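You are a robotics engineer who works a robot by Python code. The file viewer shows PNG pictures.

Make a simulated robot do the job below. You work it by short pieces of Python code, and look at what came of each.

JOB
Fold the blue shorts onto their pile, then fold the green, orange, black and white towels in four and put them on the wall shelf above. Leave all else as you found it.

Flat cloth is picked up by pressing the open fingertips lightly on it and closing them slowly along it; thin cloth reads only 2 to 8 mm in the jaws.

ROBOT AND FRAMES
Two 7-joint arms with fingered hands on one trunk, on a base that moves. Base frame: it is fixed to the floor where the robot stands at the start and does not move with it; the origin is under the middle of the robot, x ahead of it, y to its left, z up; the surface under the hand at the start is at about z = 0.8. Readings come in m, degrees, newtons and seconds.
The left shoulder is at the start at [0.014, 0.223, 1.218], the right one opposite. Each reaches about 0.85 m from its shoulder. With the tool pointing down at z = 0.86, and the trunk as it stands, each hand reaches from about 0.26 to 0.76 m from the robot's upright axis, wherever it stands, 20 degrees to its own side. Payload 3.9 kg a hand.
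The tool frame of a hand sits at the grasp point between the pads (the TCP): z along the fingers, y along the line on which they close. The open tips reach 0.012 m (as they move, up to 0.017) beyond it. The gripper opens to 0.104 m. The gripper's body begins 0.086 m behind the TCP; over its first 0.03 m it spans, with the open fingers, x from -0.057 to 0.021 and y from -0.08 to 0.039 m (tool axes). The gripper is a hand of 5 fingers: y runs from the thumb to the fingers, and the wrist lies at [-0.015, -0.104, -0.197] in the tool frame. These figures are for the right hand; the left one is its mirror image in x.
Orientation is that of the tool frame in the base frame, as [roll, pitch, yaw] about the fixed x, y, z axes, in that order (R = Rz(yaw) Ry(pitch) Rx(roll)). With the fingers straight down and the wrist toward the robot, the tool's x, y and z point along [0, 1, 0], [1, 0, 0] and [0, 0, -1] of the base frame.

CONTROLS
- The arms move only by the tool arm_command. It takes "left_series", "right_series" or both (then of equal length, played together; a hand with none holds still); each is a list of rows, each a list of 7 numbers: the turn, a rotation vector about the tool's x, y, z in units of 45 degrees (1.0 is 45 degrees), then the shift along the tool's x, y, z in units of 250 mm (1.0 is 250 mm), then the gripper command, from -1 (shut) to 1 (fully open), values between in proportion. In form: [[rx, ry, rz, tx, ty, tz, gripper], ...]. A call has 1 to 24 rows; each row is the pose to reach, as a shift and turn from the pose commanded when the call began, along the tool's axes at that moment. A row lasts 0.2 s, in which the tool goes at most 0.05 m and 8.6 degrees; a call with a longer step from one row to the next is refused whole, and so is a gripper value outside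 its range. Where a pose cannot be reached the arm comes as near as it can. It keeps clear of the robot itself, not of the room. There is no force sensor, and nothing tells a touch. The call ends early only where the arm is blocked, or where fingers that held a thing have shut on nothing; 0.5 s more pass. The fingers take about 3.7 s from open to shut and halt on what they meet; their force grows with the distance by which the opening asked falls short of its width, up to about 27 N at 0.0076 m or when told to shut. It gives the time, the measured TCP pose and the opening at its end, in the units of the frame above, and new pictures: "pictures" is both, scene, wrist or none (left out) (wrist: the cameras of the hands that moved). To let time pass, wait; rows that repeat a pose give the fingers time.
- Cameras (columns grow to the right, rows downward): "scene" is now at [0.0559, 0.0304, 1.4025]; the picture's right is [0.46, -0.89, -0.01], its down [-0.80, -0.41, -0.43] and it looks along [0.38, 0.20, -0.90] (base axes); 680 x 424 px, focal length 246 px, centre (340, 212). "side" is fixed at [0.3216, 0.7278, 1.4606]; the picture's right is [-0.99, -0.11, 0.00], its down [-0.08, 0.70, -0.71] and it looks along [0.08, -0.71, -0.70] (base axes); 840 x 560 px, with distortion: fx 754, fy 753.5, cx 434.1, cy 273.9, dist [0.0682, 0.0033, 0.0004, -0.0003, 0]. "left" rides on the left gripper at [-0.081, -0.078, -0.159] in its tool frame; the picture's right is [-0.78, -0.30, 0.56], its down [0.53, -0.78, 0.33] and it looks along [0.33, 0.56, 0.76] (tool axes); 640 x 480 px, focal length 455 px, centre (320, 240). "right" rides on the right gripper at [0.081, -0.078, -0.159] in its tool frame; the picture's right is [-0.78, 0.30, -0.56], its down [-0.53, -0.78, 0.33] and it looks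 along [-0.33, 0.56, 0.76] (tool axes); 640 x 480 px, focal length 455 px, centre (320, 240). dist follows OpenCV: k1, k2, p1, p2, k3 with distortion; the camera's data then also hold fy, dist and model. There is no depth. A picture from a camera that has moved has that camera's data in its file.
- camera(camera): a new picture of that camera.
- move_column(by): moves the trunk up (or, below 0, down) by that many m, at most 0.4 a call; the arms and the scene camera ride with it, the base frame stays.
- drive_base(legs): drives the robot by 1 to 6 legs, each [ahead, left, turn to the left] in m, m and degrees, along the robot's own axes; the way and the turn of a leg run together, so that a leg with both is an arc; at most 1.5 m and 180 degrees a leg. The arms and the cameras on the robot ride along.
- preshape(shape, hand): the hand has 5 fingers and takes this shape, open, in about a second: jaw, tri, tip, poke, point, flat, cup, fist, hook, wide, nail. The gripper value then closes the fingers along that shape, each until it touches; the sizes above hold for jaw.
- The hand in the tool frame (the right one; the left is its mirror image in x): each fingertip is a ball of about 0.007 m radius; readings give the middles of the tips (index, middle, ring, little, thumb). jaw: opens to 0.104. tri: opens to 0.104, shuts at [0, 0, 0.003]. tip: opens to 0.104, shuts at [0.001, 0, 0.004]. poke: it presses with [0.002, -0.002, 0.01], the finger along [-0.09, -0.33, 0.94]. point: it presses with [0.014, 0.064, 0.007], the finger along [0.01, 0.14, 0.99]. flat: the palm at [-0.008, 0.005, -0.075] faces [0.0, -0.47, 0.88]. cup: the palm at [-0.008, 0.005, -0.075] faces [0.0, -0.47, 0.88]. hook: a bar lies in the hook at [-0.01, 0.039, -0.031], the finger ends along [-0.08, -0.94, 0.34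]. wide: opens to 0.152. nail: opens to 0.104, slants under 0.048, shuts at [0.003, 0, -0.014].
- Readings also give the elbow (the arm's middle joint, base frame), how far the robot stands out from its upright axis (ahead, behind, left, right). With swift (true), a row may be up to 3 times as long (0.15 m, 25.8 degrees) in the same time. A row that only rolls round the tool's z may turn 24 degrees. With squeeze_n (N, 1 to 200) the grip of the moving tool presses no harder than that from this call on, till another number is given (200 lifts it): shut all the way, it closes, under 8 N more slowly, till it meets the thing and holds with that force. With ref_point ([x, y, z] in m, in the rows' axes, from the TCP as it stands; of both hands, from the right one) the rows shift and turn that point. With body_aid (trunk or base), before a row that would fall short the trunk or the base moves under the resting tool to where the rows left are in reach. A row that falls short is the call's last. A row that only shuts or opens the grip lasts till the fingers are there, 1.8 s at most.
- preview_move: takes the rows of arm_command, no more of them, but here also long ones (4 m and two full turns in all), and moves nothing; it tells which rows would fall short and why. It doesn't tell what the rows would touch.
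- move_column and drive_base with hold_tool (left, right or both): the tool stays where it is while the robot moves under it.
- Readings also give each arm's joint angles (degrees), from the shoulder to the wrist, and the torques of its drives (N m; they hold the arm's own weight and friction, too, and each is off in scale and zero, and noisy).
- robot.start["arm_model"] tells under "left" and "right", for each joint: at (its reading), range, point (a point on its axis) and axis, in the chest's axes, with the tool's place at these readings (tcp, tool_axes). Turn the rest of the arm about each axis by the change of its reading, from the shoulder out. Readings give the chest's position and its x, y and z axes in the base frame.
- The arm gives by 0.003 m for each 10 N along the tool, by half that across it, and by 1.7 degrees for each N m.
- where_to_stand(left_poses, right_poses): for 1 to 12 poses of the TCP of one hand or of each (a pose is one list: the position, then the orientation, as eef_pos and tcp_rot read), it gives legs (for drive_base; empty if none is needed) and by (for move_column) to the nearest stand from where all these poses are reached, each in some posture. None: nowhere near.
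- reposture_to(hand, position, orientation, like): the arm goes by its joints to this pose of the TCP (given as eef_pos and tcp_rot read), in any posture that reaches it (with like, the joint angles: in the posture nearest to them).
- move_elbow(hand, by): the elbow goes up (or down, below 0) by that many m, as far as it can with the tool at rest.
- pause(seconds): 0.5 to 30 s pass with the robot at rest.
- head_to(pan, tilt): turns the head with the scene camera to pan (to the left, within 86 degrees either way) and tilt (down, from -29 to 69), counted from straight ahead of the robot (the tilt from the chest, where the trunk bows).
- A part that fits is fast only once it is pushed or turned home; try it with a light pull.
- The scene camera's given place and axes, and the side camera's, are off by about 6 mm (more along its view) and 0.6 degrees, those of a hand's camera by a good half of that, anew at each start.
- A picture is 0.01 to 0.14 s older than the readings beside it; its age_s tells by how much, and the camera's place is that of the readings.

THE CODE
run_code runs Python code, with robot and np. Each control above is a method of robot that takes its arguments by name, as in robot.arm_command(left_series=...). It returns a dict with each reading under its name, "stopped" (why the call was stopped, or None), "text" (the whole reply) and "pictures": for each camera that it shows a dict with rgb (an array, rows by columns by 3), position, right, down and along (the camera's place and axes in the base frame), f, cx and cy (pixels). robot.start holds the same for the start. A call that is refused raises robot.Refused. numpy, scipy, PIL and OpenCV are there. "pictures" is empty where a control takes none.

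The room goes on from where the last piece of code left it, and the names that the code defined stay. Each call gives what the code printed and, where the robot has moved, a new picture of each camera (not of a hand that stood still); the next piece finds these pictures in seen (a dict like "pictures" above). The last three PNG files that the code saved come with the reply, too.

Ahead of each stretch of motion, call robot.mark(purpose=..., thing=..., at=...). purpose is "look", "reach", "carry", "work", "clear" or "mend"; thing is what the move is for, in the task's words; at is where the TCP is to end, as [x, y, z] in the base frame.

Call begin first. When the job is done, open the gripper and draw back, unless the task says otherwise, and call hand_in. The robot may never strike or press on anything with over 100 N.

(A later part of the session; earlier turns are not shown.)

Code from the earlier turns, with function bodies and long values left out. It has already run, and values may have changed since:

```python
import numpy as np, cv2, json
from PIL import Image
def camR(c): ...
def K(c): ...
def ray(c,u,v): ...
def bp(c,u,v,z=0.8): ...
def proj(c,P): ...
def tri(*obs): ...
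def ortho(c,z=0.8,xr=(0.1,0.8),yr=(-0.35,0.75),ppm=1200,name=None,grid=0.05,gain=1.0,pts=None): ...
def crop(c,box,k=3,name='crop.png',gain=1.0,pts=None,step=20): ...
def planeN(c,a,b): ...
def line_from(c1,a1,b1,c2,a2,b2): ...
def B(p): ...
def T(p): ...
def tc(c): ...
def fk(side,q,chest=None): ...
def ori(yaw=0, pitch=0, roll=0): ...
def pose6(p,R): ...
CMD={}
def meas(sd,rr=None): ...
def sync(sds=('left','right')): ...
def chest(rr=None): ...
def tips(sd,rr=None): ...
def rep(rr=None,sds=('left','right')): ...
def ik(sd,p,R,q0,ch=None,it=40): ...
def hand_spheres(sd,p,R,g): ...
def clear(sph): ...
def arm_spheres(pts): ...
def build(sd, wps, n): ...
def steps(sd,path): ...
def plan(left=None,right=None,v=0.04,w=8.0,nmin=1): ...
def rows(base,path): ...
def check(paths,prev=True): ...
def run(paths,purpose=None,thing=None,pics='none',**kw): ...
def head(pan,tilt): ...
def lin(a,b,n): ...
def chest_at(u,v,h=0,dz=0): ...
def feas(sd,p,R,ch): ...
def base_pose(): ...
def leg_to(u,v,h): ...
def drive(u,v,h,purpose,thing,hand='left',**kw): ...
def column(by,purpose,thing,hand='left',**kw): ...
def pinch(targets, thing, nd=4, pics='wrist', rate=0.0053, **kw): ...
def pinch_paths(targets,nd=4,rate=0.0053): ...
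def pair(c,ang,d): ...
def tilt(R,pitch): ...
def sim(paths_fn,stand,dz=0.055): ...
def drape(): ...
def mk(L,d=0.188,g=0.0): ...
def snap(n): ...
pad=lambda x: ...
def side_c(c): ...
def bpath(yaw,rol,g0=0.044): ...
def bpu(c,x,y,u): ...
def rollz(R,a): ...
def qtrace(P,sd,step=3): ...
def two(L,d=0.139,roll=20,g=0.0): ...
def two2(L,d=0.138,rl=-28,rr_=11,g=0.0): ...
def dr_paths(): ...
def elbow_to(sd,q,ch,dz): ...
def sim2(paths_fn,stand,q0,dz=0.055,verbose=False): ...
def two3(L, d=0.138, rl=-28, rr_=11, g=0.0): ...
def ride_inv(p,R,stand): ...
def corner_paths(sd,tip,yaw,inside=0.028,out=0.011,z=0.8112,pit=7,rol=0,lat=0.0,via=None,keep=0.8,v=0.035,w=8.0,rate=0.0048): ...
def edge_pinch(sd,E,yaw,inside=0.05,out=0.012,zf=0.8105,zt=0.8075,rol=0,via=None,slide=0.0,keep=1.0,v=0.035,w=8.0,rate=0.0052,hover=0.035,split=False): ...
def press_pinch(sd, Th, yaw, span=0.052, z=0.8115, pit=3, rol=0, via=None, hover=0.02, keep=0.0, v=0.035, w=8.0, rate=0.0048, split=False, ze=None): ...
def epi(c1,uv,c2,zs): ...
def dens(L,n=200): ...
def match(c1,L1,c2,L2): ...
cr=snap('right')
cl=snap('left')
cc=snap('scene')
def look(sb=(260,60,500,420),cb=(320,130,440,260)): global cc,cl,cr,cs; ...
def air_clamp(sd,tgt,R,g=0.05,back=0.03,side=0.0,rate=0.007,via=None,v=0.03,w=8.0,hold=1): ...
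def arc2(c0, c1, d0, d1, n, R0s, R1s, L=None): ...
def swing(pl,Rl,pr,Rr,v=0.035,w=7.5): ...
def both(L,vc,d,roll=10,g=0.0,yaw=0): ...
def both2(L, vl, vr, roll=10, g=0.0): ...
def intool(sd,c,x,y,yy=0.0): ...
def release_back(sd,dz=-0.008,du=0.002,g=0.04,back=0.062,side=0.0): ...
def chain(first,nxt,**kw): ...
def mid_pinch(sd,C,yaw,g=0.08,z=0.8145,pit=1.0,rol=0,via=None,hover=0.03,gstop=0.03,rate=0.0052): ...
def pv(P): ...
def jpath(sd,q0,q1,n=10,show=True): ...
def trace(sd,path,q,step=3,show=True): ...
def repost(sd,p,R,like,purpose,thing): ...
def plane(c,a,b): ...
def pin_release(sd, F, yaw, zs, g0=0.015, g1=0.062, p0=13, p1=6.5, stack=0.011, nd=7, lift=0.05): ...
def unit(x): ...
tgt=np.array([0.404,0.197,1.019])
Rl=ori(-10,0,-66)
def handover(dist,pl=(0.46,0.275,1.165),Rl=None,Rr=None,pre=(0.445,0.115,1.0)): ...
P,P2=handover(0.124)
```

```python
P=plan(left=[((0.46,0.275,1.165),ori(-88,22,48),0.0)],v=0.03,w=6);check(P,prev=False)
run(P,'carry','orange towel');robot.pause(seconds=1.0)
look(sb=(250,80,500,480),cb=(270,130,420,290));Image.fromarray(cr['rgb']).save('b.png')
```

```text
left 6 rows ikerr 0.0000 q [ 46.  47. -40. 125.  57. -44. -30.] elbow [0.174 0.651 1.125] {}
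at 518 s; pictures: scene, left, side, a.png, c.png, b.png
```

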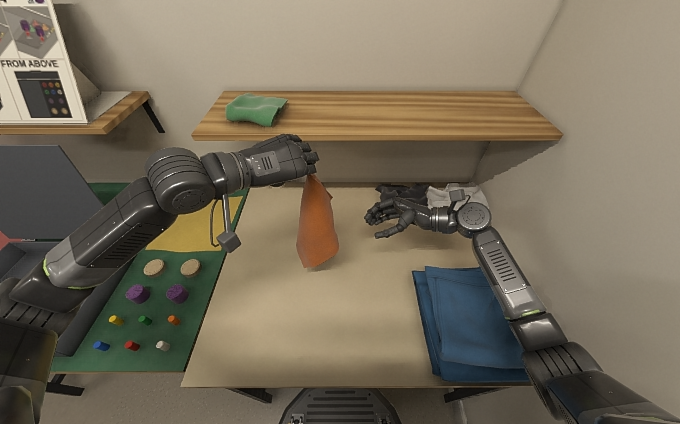

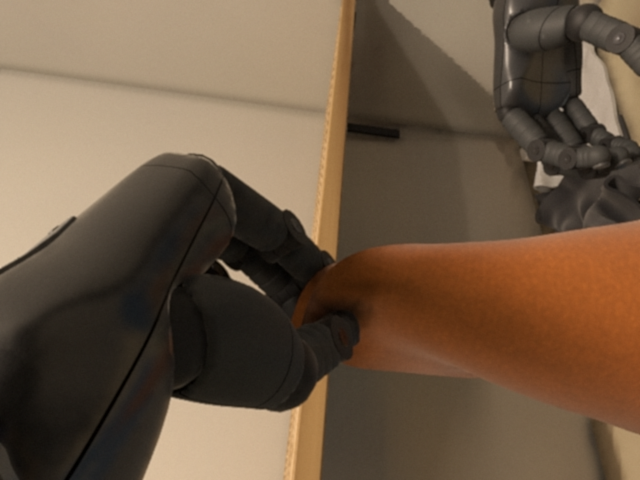

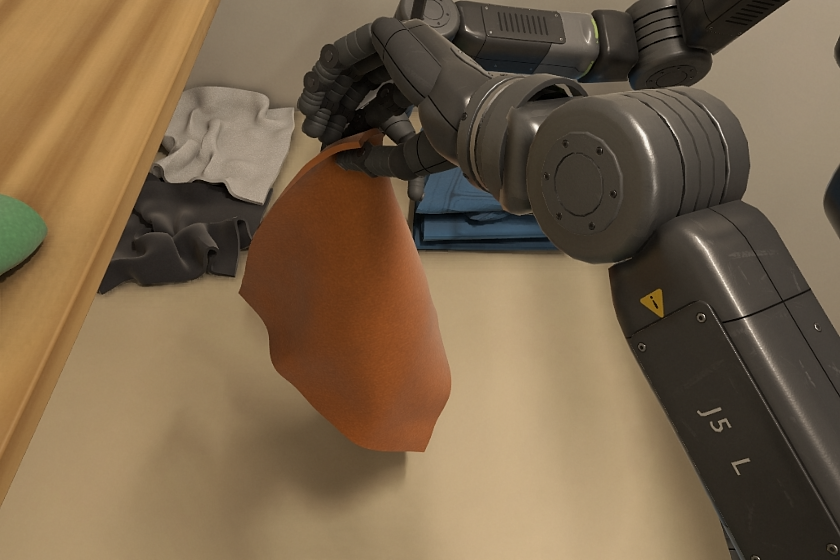

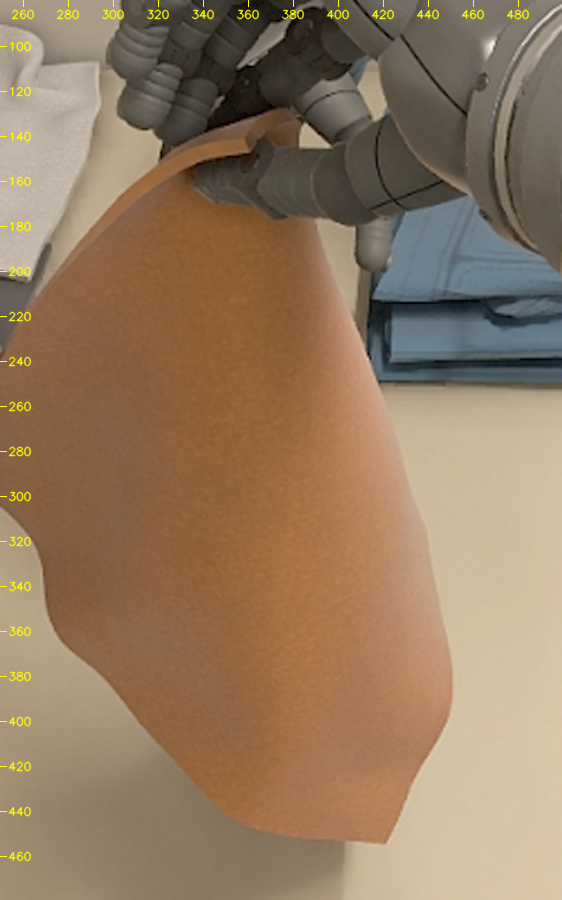

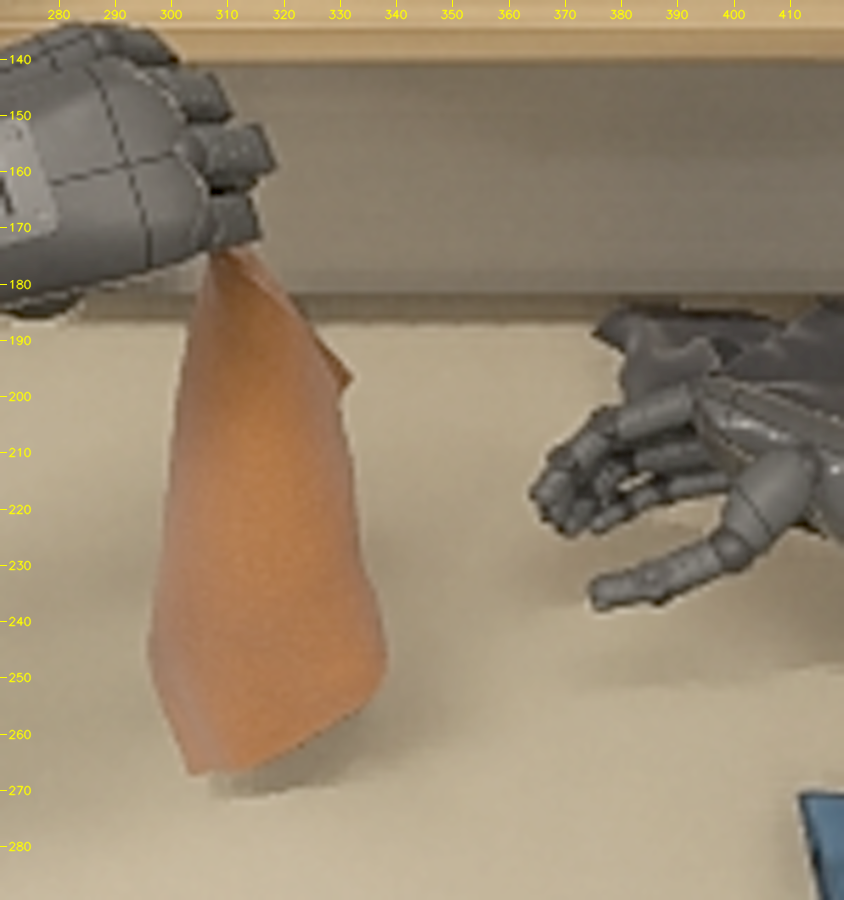

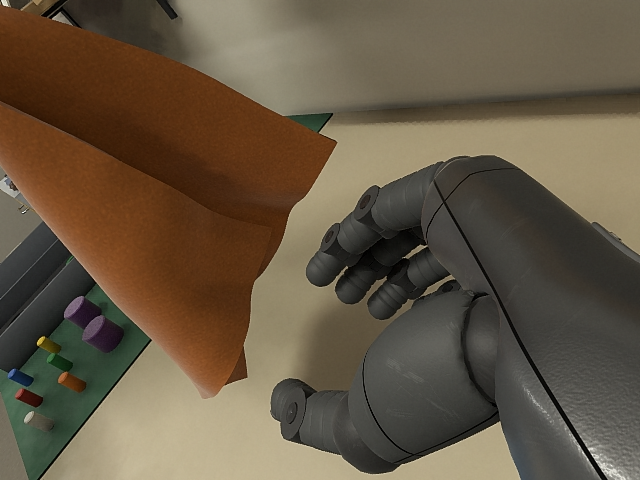

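```python
P=plan(left=[((0.46,0.27,1.165),ori(-100,18,74),0.0)],v=0.03,w=6);check(P,prev=True)
run(P,'carry','orange towel');robot.pause(seconds=1.0)
look(sb=(200,80,500,480),cb=(270,130,420,290));Image.fromarray(cr['rgb']).save('b.png')
```

```text
left 6 rows ikerr 0.0000 q [ 36.  48. -42. 127.  40. -24. -44.] elbow [0.138 0.658 1.099] {}
preview: every row is in reach
left fingertips at the last pose, as now bent (base frame): [[0.427, 0.307, 1.163], [0.43, 0.314, 1.177], [0.432, 0.324, 1.192], [0.424, 0.328, 1.21], [0.425, 0.322, 1.161]]
at 522 s; pictures: scene, left, side, a.png, c.png, b.png
```

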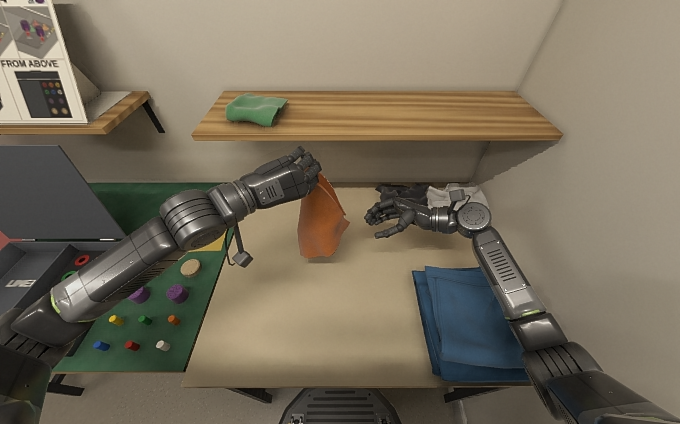

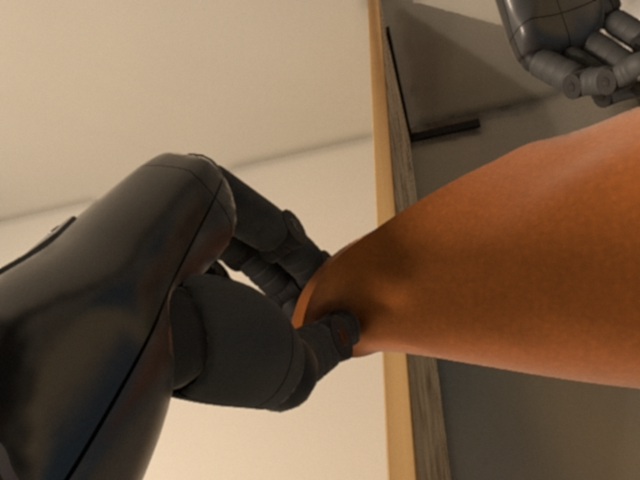

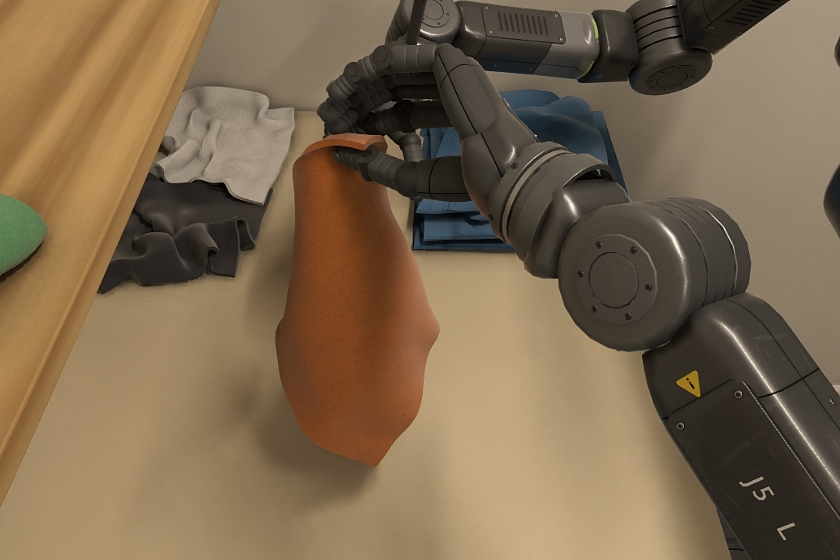

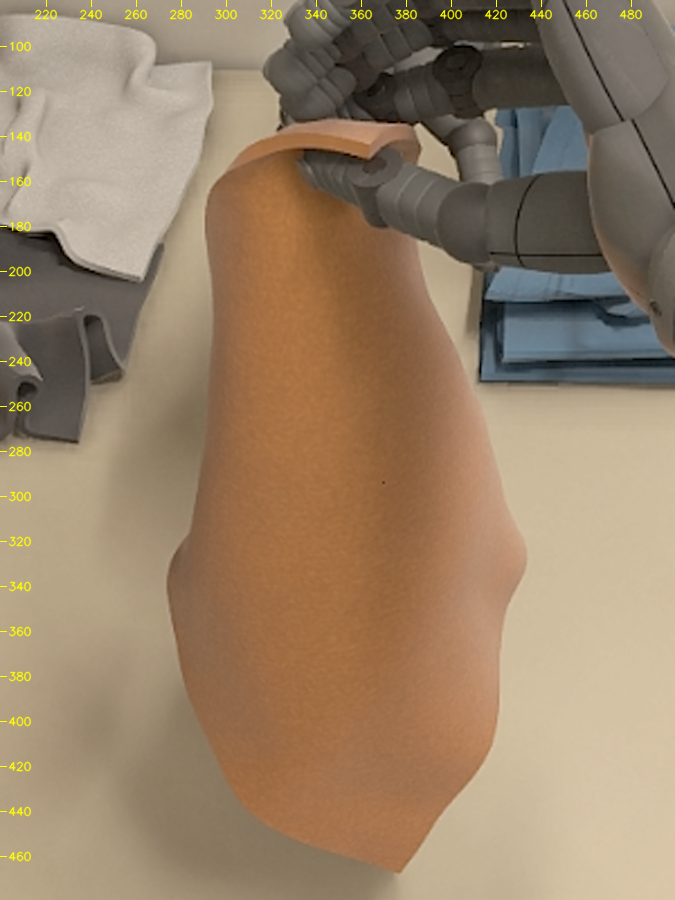

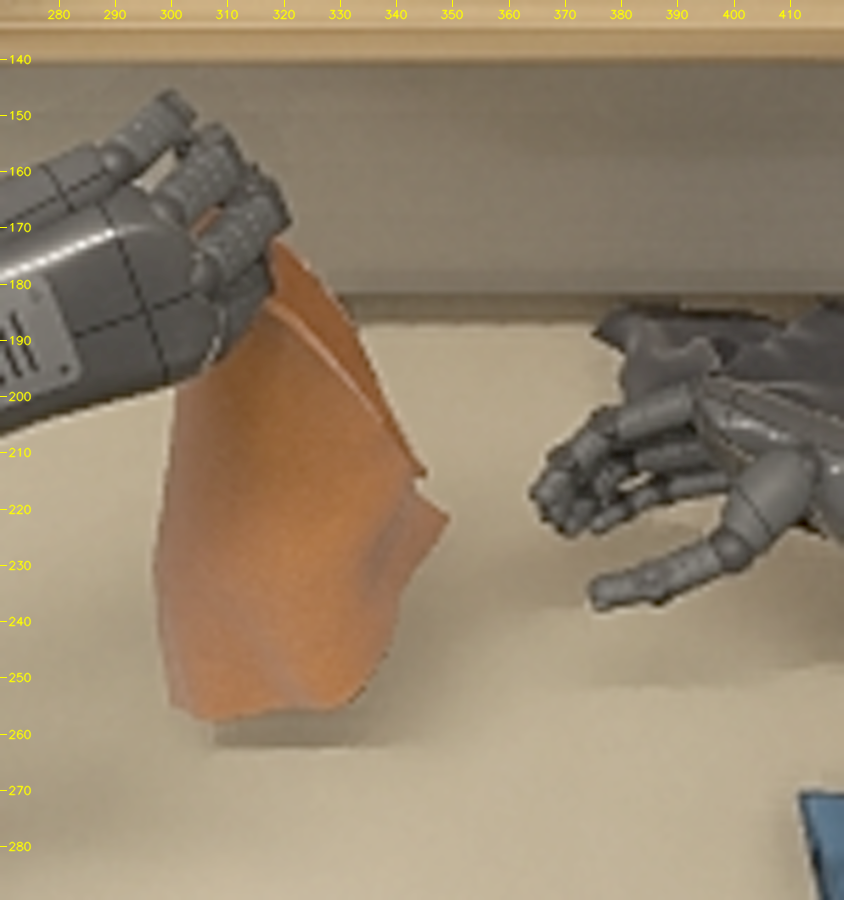

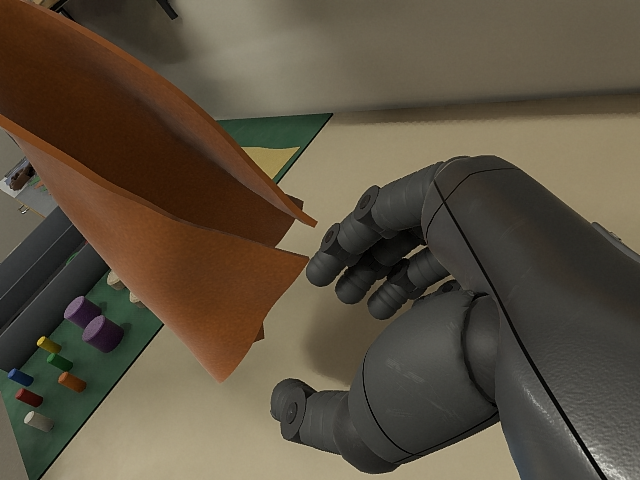

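```python
O1,e=tri((cr,309,258),(cc,349.5,221.5));print('O1',O1,e,'O3',tri((cr,316,225),(cc,345.5,213.5)))
Eu=match(cr,[(270,246),(220,231),(150,203)],cc,[(349.5,221.5),(343,215),(337,204),(328,193),(317,183)])
El=match(cr,[(290,282),(270,310),(250,345)],cc,[(349.5,221.5),(343,230),(339,240),(337,249),(330,255)])
Ef=match(cr,[(285,203),(245,157),(200,108)],cc,[(345.5,213.5),(338,200),(331,185),(320,172)])
look(None,None);crop(cr,(150,150,380,400),3.6,'b.png',gain=1.5);
```

```text
O1 [0.4839 0.1754 0.9712] [0.0021, 0.0021] O3 (array([0.5066, 0.1855, 0.9753]), [0.0002, 0.0002])
(270, 246) (array([0.476 , 0.1853, 0.9927]), [0.0003, 0.0003])
(220, 231) (array([0.4641, 0.1935, 1.0187]), [0.0001, 0.0001])
(150, 203) (array([0.4518, 0.2019, 1.0542]), [0.0003, 0.0003])
(290, 282) (array([0.4695, 0.1841, 0.9668]), [0.0, 0.0])
(270, 310) (array([0.4515, 0.1964, 0.9567]), [0.0002, 0.0002])
(250, 345) (array([0.4287, 0.2045, 0.947 ]), [0.0002, 0.0002])
(285, 203) (array([0.5036, 0.1931, 0.9979]), [0.0001, 0.0001])
(245, 157) (array([0.5088, 0.2071, 1.0295]), [0.0001, 0.0001])
(200, 108) (array([0.5124, 0.2194, 1.0632]), [0.0003, 0.0003])
at 523 s; pictures: b.png
```

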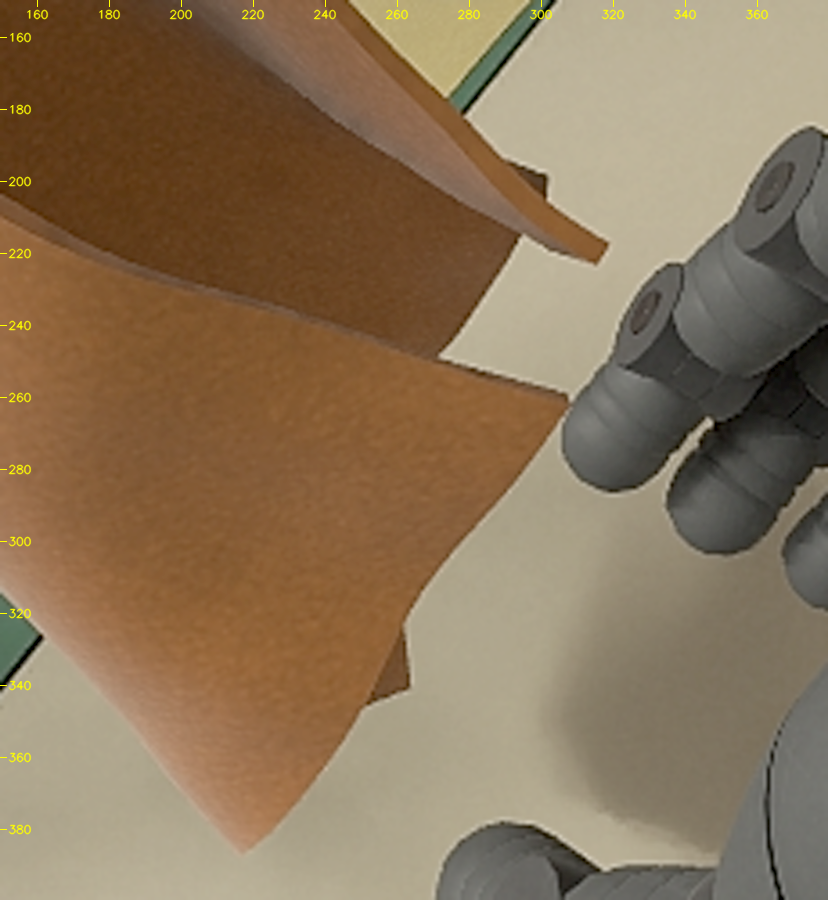

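```python
Rr=ori(43,-3,68);tgt=np.array([0.459,0.1945,0.982])
P={'right':air_clamp('right',tgt,Rr,g=0.028,back=0.05,side=-0.001)};check(P,prev=False)
run(P,'reach','orange towel',squeeze_n=12);rep(sds=['right'])
look(None,cb=(280,150,400,270));Image.fromarray(cr['rgb']).save('b.png')
```

```text
right 11 rows ikerr 0.0003 q [ 42.  13. -28.  59.  97. -80.  -4.] elbow [ 0.22  -0.087  1.047] {'shelf': (0.025, 'wrist'), 'pile': (0.069, 'elbow')}
t 527.7 stopped None base [-0.0154  0.1982] 0.2 chest [-0.0457  0.2005  1.2748]
  right p [0.4594 0.1949 0.9814] err [ 0.0004  0.0004 -0.0006] rot err 0.4 gap 0.0078 elbow [ 0.2186 -0.0851  1.046 ]
    q [41.4, 12.5, -26.9, 58.9, 96.7, -81.0, -4.4] tq [14.95, 0.73, 3.59, 5.58, 1.13, 0.04, -0.15]
at 528 s; pictures: scene, right, side, c.png, b.png
```

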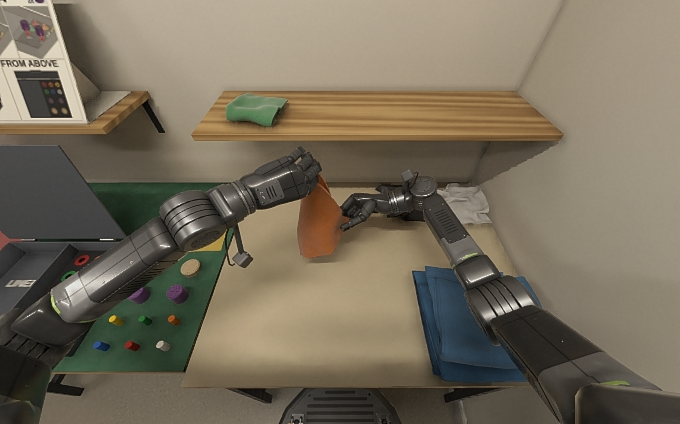

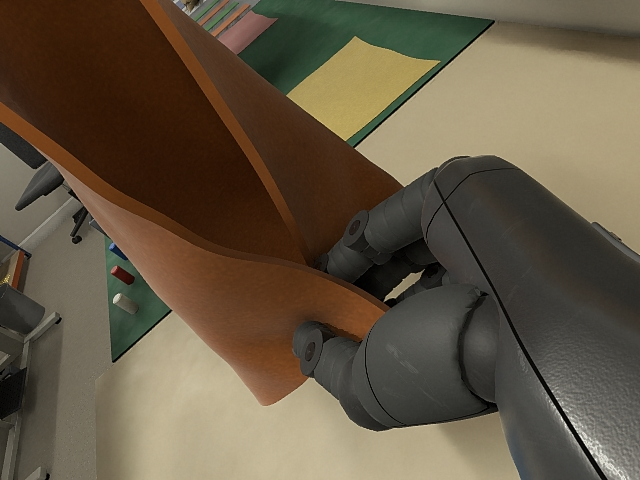

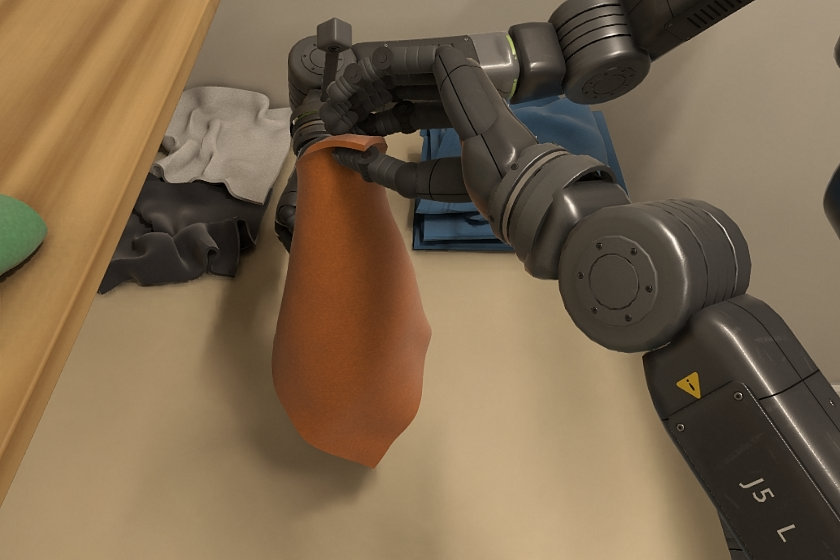

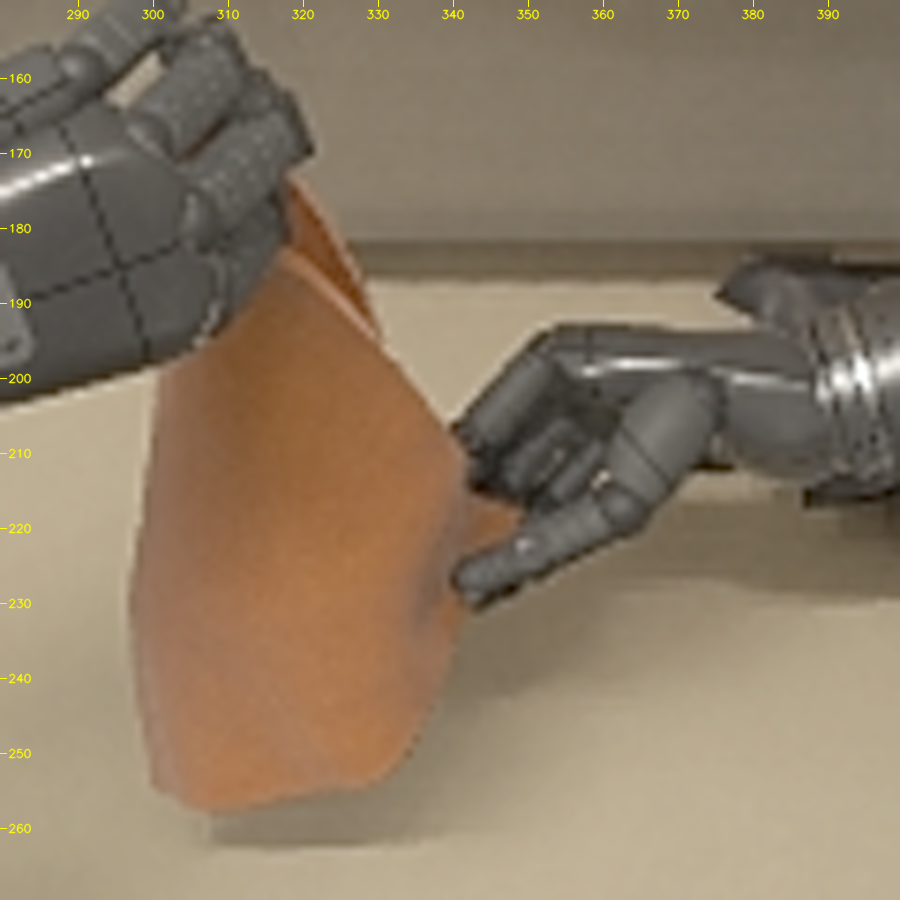

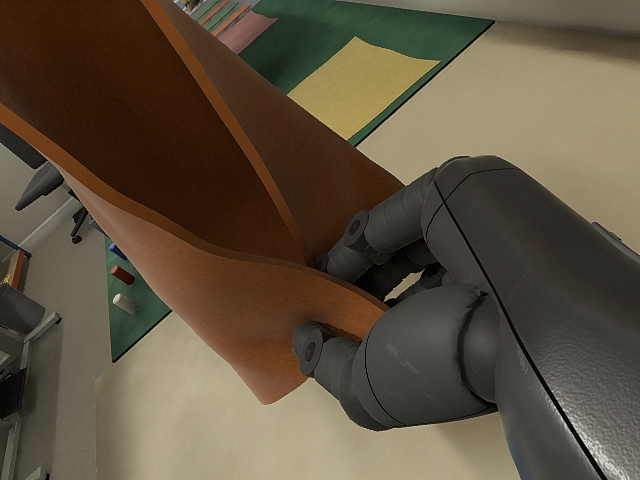

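```python
P=swing((0.39,0.39,1.06),ori(0,18,-10),(0.39,0.19,1.06),ori(0,18,10))
check(P);qtrace(P,'left',4);qtrace(P,'right',4)
```

```text
left 17 rows ikerr 0.0003 q [ 10.  18.  -4. 141.  17. -91.  23.] elbow [0.065 0.523 0.971] {}
right 17 rows ikerr 0.0000 q [  37.   16.  -55.  131.   -1. -101.   61.] elbow [ 0.195 -0.099  1.028] {'shelf': (0.059, 'wrist'), 'pile': (0.075, 'elbow')}
hand-hand (np.float64(0.031681264510106055), 'cam', 'cam')
preview: every row is in reach
left fingertips at the last pose, as now bent (base frame): [[0.354, 0.427, 1.06], [0.349, 0.443, 1.058], [0.343, 0.459, 1.057], [0.34, 0.476, 1.067], [0.339, 0.428, 1.059]]
right fingertips at the last pose, as now bent (base frame): [[0.375, 0.241, 1.061], [0.377, 0.225, 1.057], [0.375, 0.208, 1.056], [0.376, 0.191, 1.066], [0.362, 0.234, 1.057]]
    [33, 47, -39, 129, 37, -27, -39]
    [19, 40, -24, 136, 27, -41, -22]
    [11, 31, -14, 141, 20, -61, -3]
    [10, 23, -8, 142, 17, -79, 13]
    [10, 18, -4, 141, 17, -91, 23]
    [40, 14, -27, 64, 95, -79, -1]
    [33, 22, -30, 89, 80, -68, 16]
    [31, 28, -34, 113, 50, -68, 41]
    [33, 23, -43, 128, 19, -85, 57]
    [37, 16, -55, 131, -1, -101, 61]
at 528 s; pictures: scene, side
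```

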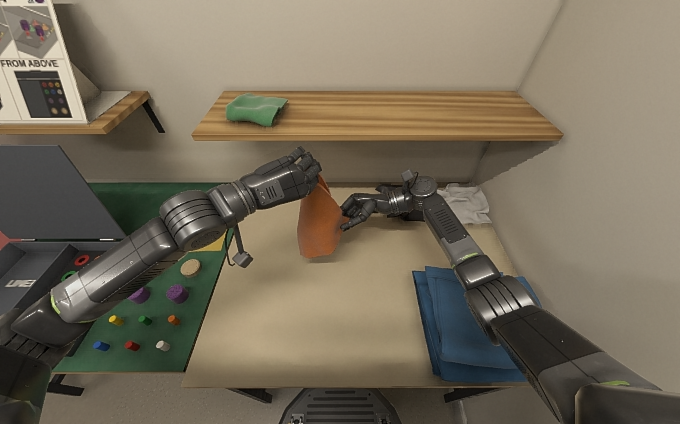

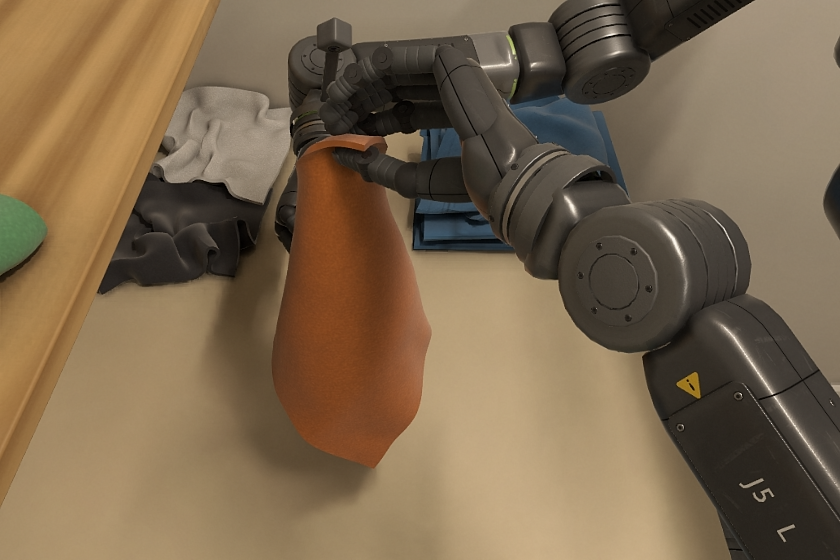

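```python
P=swing((0.40,0.39,1.06),ori(0,16,-10),(0.40,0.19,1.06),ori(0,16,10))
run(P,'work','orange towel');rep()
look(sb=(220,100,520,560),cb=(250,160,410,300))
```

```text
t 532.1 stopped None base [-0.0154  0.1982] 0.2 chest [-0.0466  0.2003  1.275 ]
  left p [0.3984 0.3894 1.0606] err [-0.0016 -0.0006  0.0006] rot err 0.3 gap 0.0036 elbow [0.0812 0.5281 0.978 ]
    q [13.0, 19.0, -5.4, 139.0, 18.5, -93.4, 24.3] tq [12.17, 4.37, 2.26, 5.39, -0.36, 1.48, 0.01]
  right p [0.4    0.1892 1.0591] err [ 0.     -0.0008 -0.0009] rot err 0.4 gap 0.0078 elbow [ 0.2027 -0.1003  1.036 ]
    q [39.1, 16.3, -53.3, 129.1, 2.8, -101.2, 61.9] tq [10.8, -1.13, 4.31, 3.76, -0.76, 0.71, -0.05]
at 532 s; pictures: scene, right, left, side, a.png, c.png
```

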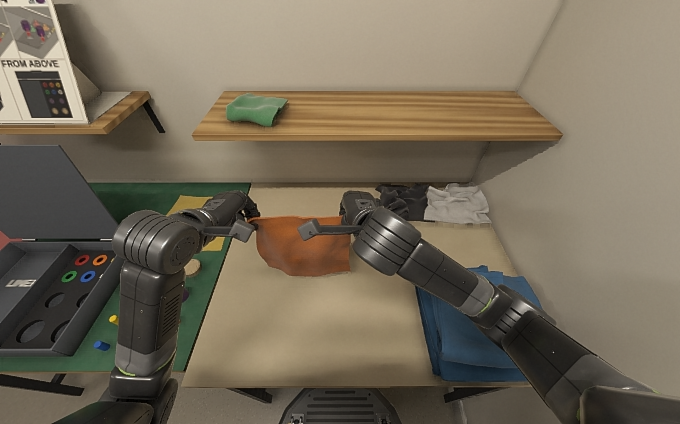

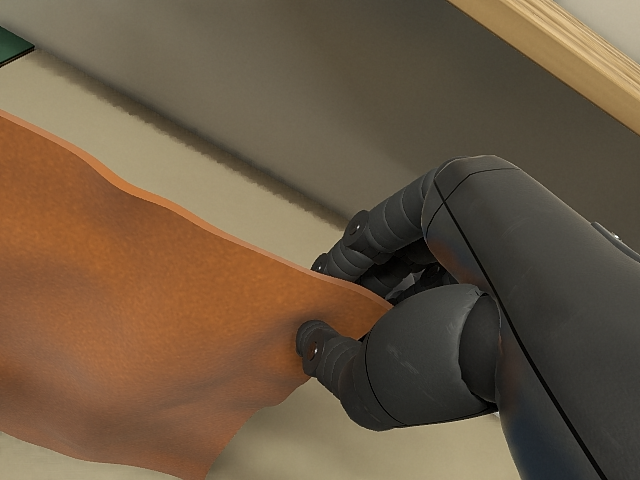

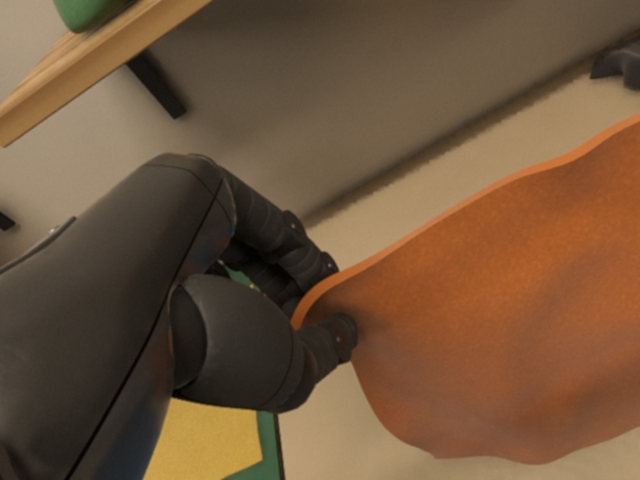

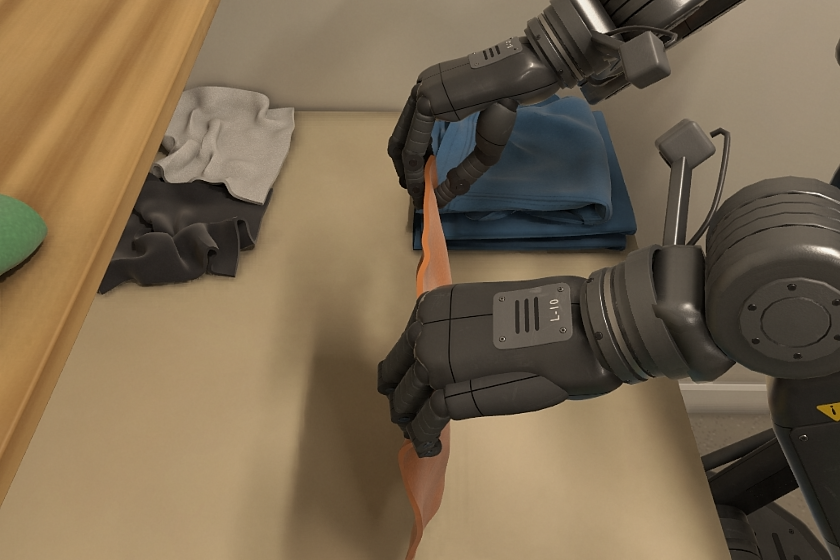

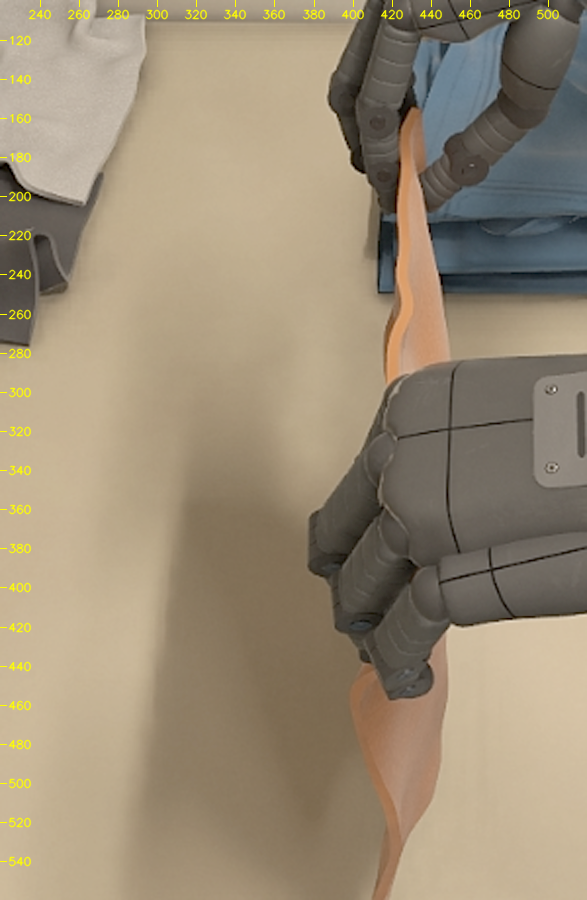

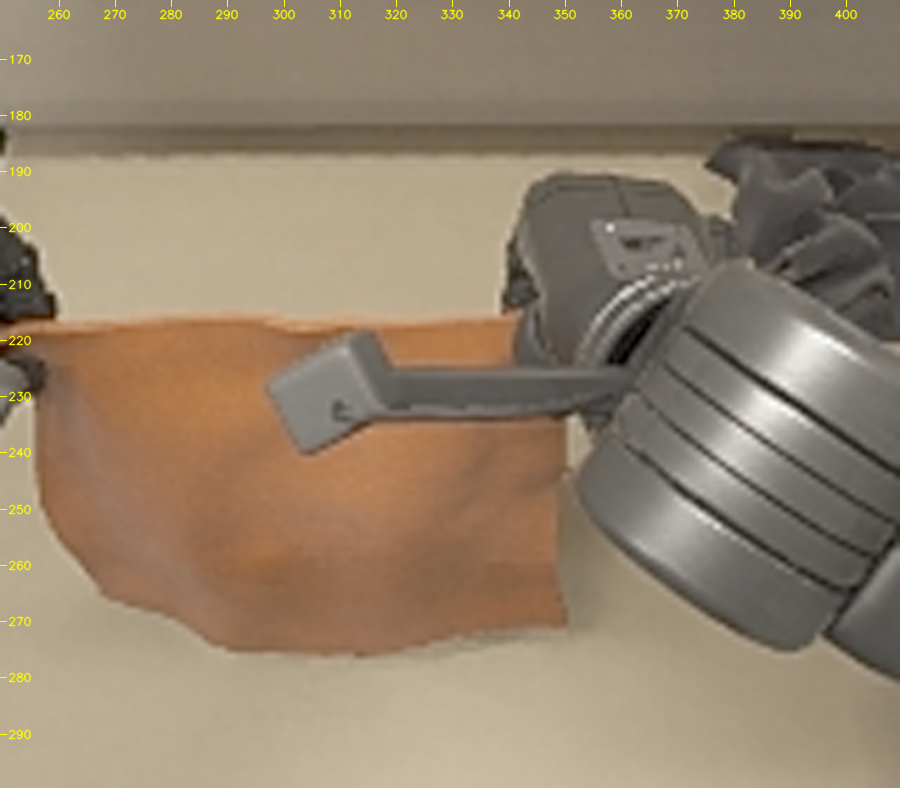

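```python
hs=[bpu(cc,*uv,0.40) for uv in [(350,271),(310,276)]];print(hs,tri((cl,435,458),(cc,268,265)))
P=plan(**both([(0.405,1.012,16),(0.445,0.995,16),(0.51,0.955,14),(0.58,0.903,14)],0.29,0.198),v=0.022)
check(P,prev=False)
run(P,'work','orange towel');rep()
look(None,None)
def views(u=(0.34,0.66),v=(0.11,0.47),z=0.806,cams=('cc','cs')):
    for n_,f_ in zip(cams,('a.png','b.png','c.png')): ortho(globals()[n_],z,u,v,2600,f_,grid=0.02,gain=1.5)
views()
```

```text
[array([0.4   , 0.1723, 0.8496]), array([0.4   , 0.2885, 0.8195])] (array([0.4108, 0.4041, 0.8635]), [0.0001, 0.0001])
left 15 rows ikerr 0.0003 q [ 24.  12. -12.  86.  16. -56.  14.] elbow [0.142 0.489 0.991] {}
right 15 rows ikerr 0.0003 q [ 43.  12. -55.  78.   5. -57.  59.] elbow [ 0.22  -0.074  1.045] {'pile': (0.071, 'elbow')}
hand-hand (np.float64(0.02968126451010611), 'cam', 'cam')
t 535.9 stopped None base [-0.0154  0.1982] 0.2 chest [-0.0451  0.2003  1.275 ]
  left p [0.5789 0.3884 0.9033] err [-0.0011 -0.0006  0.0003] rot err 0.4 gap 0.0036 elbow [0.1404 0.492  0.991 ]
    q [23.9, 12.9, -12.3, 87.1, 15.9, -55.6, 14.1] tq [17.74, 2.88, 2.68, 8.86, -0.17, 1.42, 0.07]
  right p [0.5799 0.1904 0.9022] err [-0.0001 -0.0006 -0.0008] rot err 0.6 gap 0.0078 elbow [ 0.2196 -0.0761  1.044 ]
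    q [42.4, 12.1, -54.5, 78.6, 5.1, -56.8, 59.3] tq [14.13, -1.77, 4.58, 5.29, -0.78, 0.65, 0.04]
at 536 s; pictures: scene, right, left, side, a.png, b.png
```

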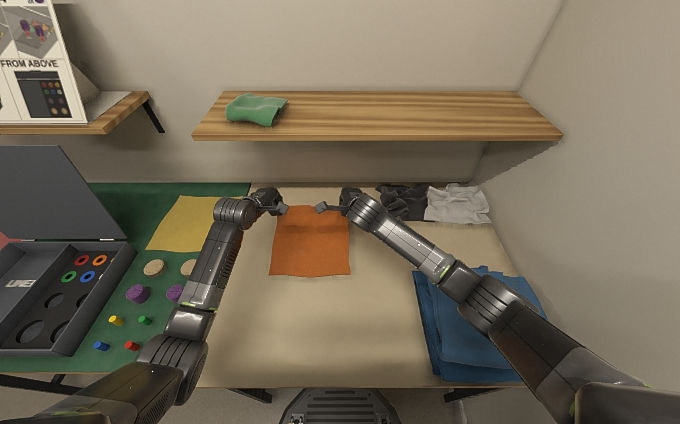

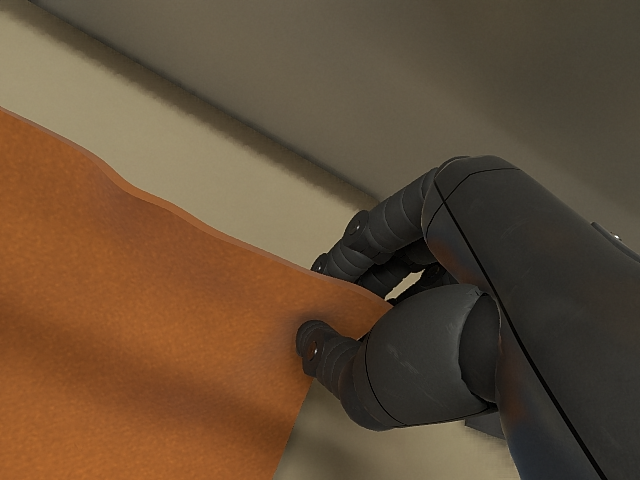

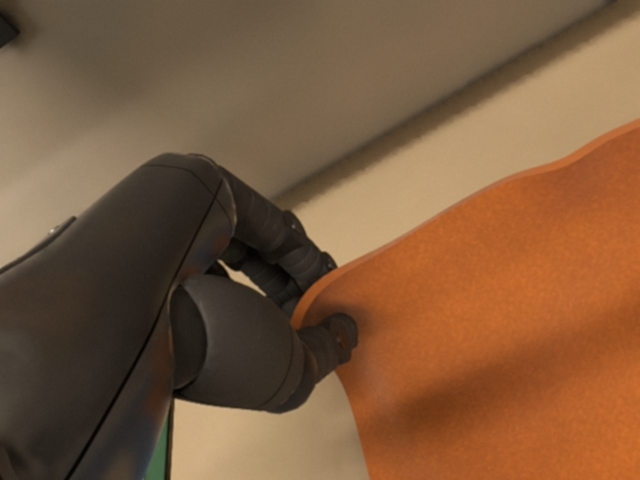

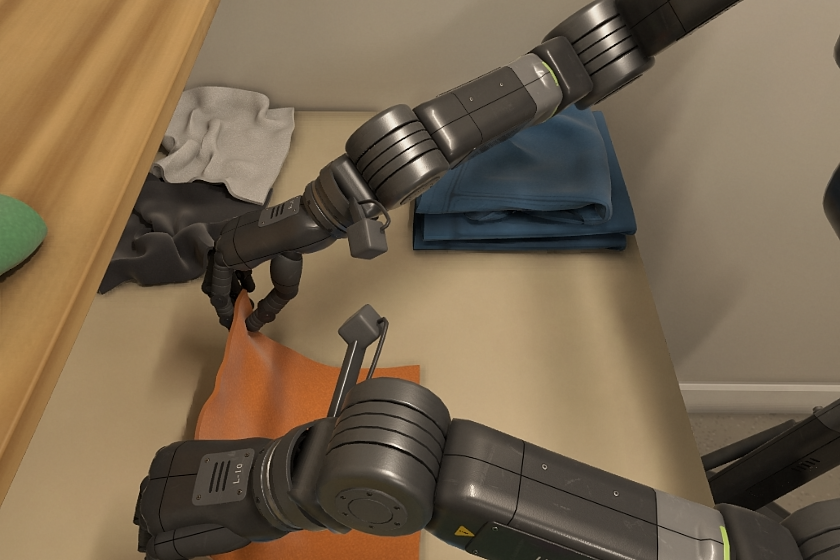

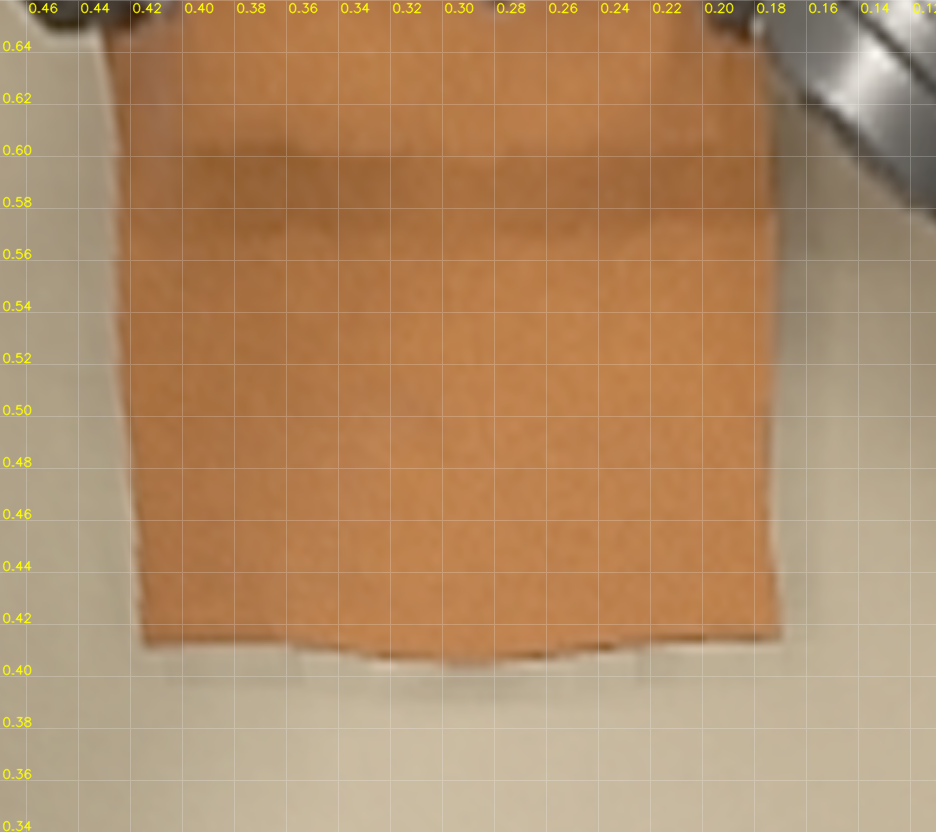

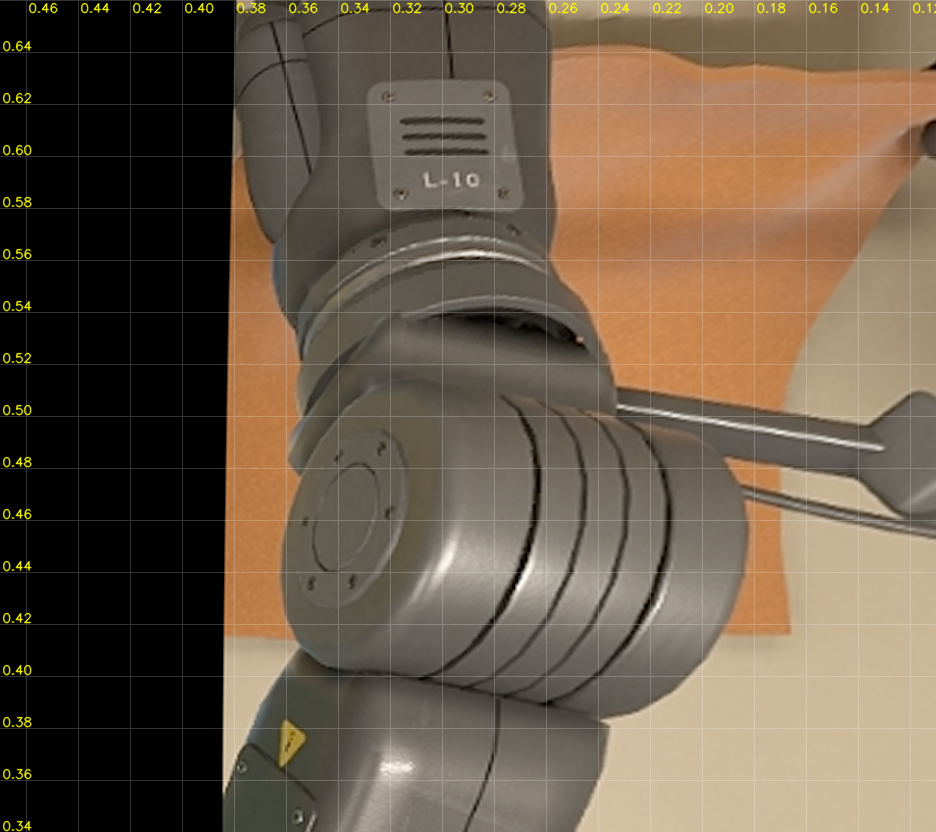

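```python
def reverse(ul,ur,vl,vr):
    um=(ul+ur)/2;du=ur-ul
    return plan(**both2([(um+0.096,0.912,17,du*0.25),(um+0.051,0.894,24,du*0.6),(um+0.016,0.861,32,du*0.9),(um,0.834,36,du)],vl,vr),v=0.02)
P=reverse(0.446,0.454,0.391,0.191);check(P,prev=False)
run(P,'work','orange towel');rep()
look(None,None);views()
```

```text
left 11 rows ikerr 0.0001 q [-11.  12.  -8. 101.   4. -15.  15.] elbow [-0.049  0.488  0.957] {'table': (0.046, 'th')}
right 11 rows ikerr 0.0003 q [ 15.  17. -60.  92. -50. -49.  90.] elbow [ 0.087 -0.105  0.972] {'table': (0.046, 'th'), 'pile': (0.027, 'fore')}
hand-hand (np.float64(0.030453583680987772), 'cam', 'cam')
t 539.4 stopped None base [-0.0154  0.1982] 0.2 chest [-0.0477  0.2002  1.2747]
  left p [0.4462 0.3898 0.8344] err [ 0.0002 -0.0012  0.0004] rot err 0.1 gap 0.0036 elbow [-0.0485  0.487   0.956 ]
    q [-10.9, 11.8, -7.9, 101.0, 3.9, -14.8, 14.6] tq [7.56, 1.5, 1.54, 8.67, -0.07, 1.54, 0.03]
  right p [0.454  0.1914 0.8335] err [ 0.      0.0004 -0.0005] rot err 0.5 gap 0.0078 elbow [ 0.0872 -0.1059  0.972 ]
    q [15.6, 17.5, -59.9, 92.0, -49.8, -49.0, 90.4] tq [8.26, -1.06, 3.16, 6.4, -0.89, 0.13, -0.04]
at 539 s; pictures: scene, right, left, side, a.png, b.png
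```

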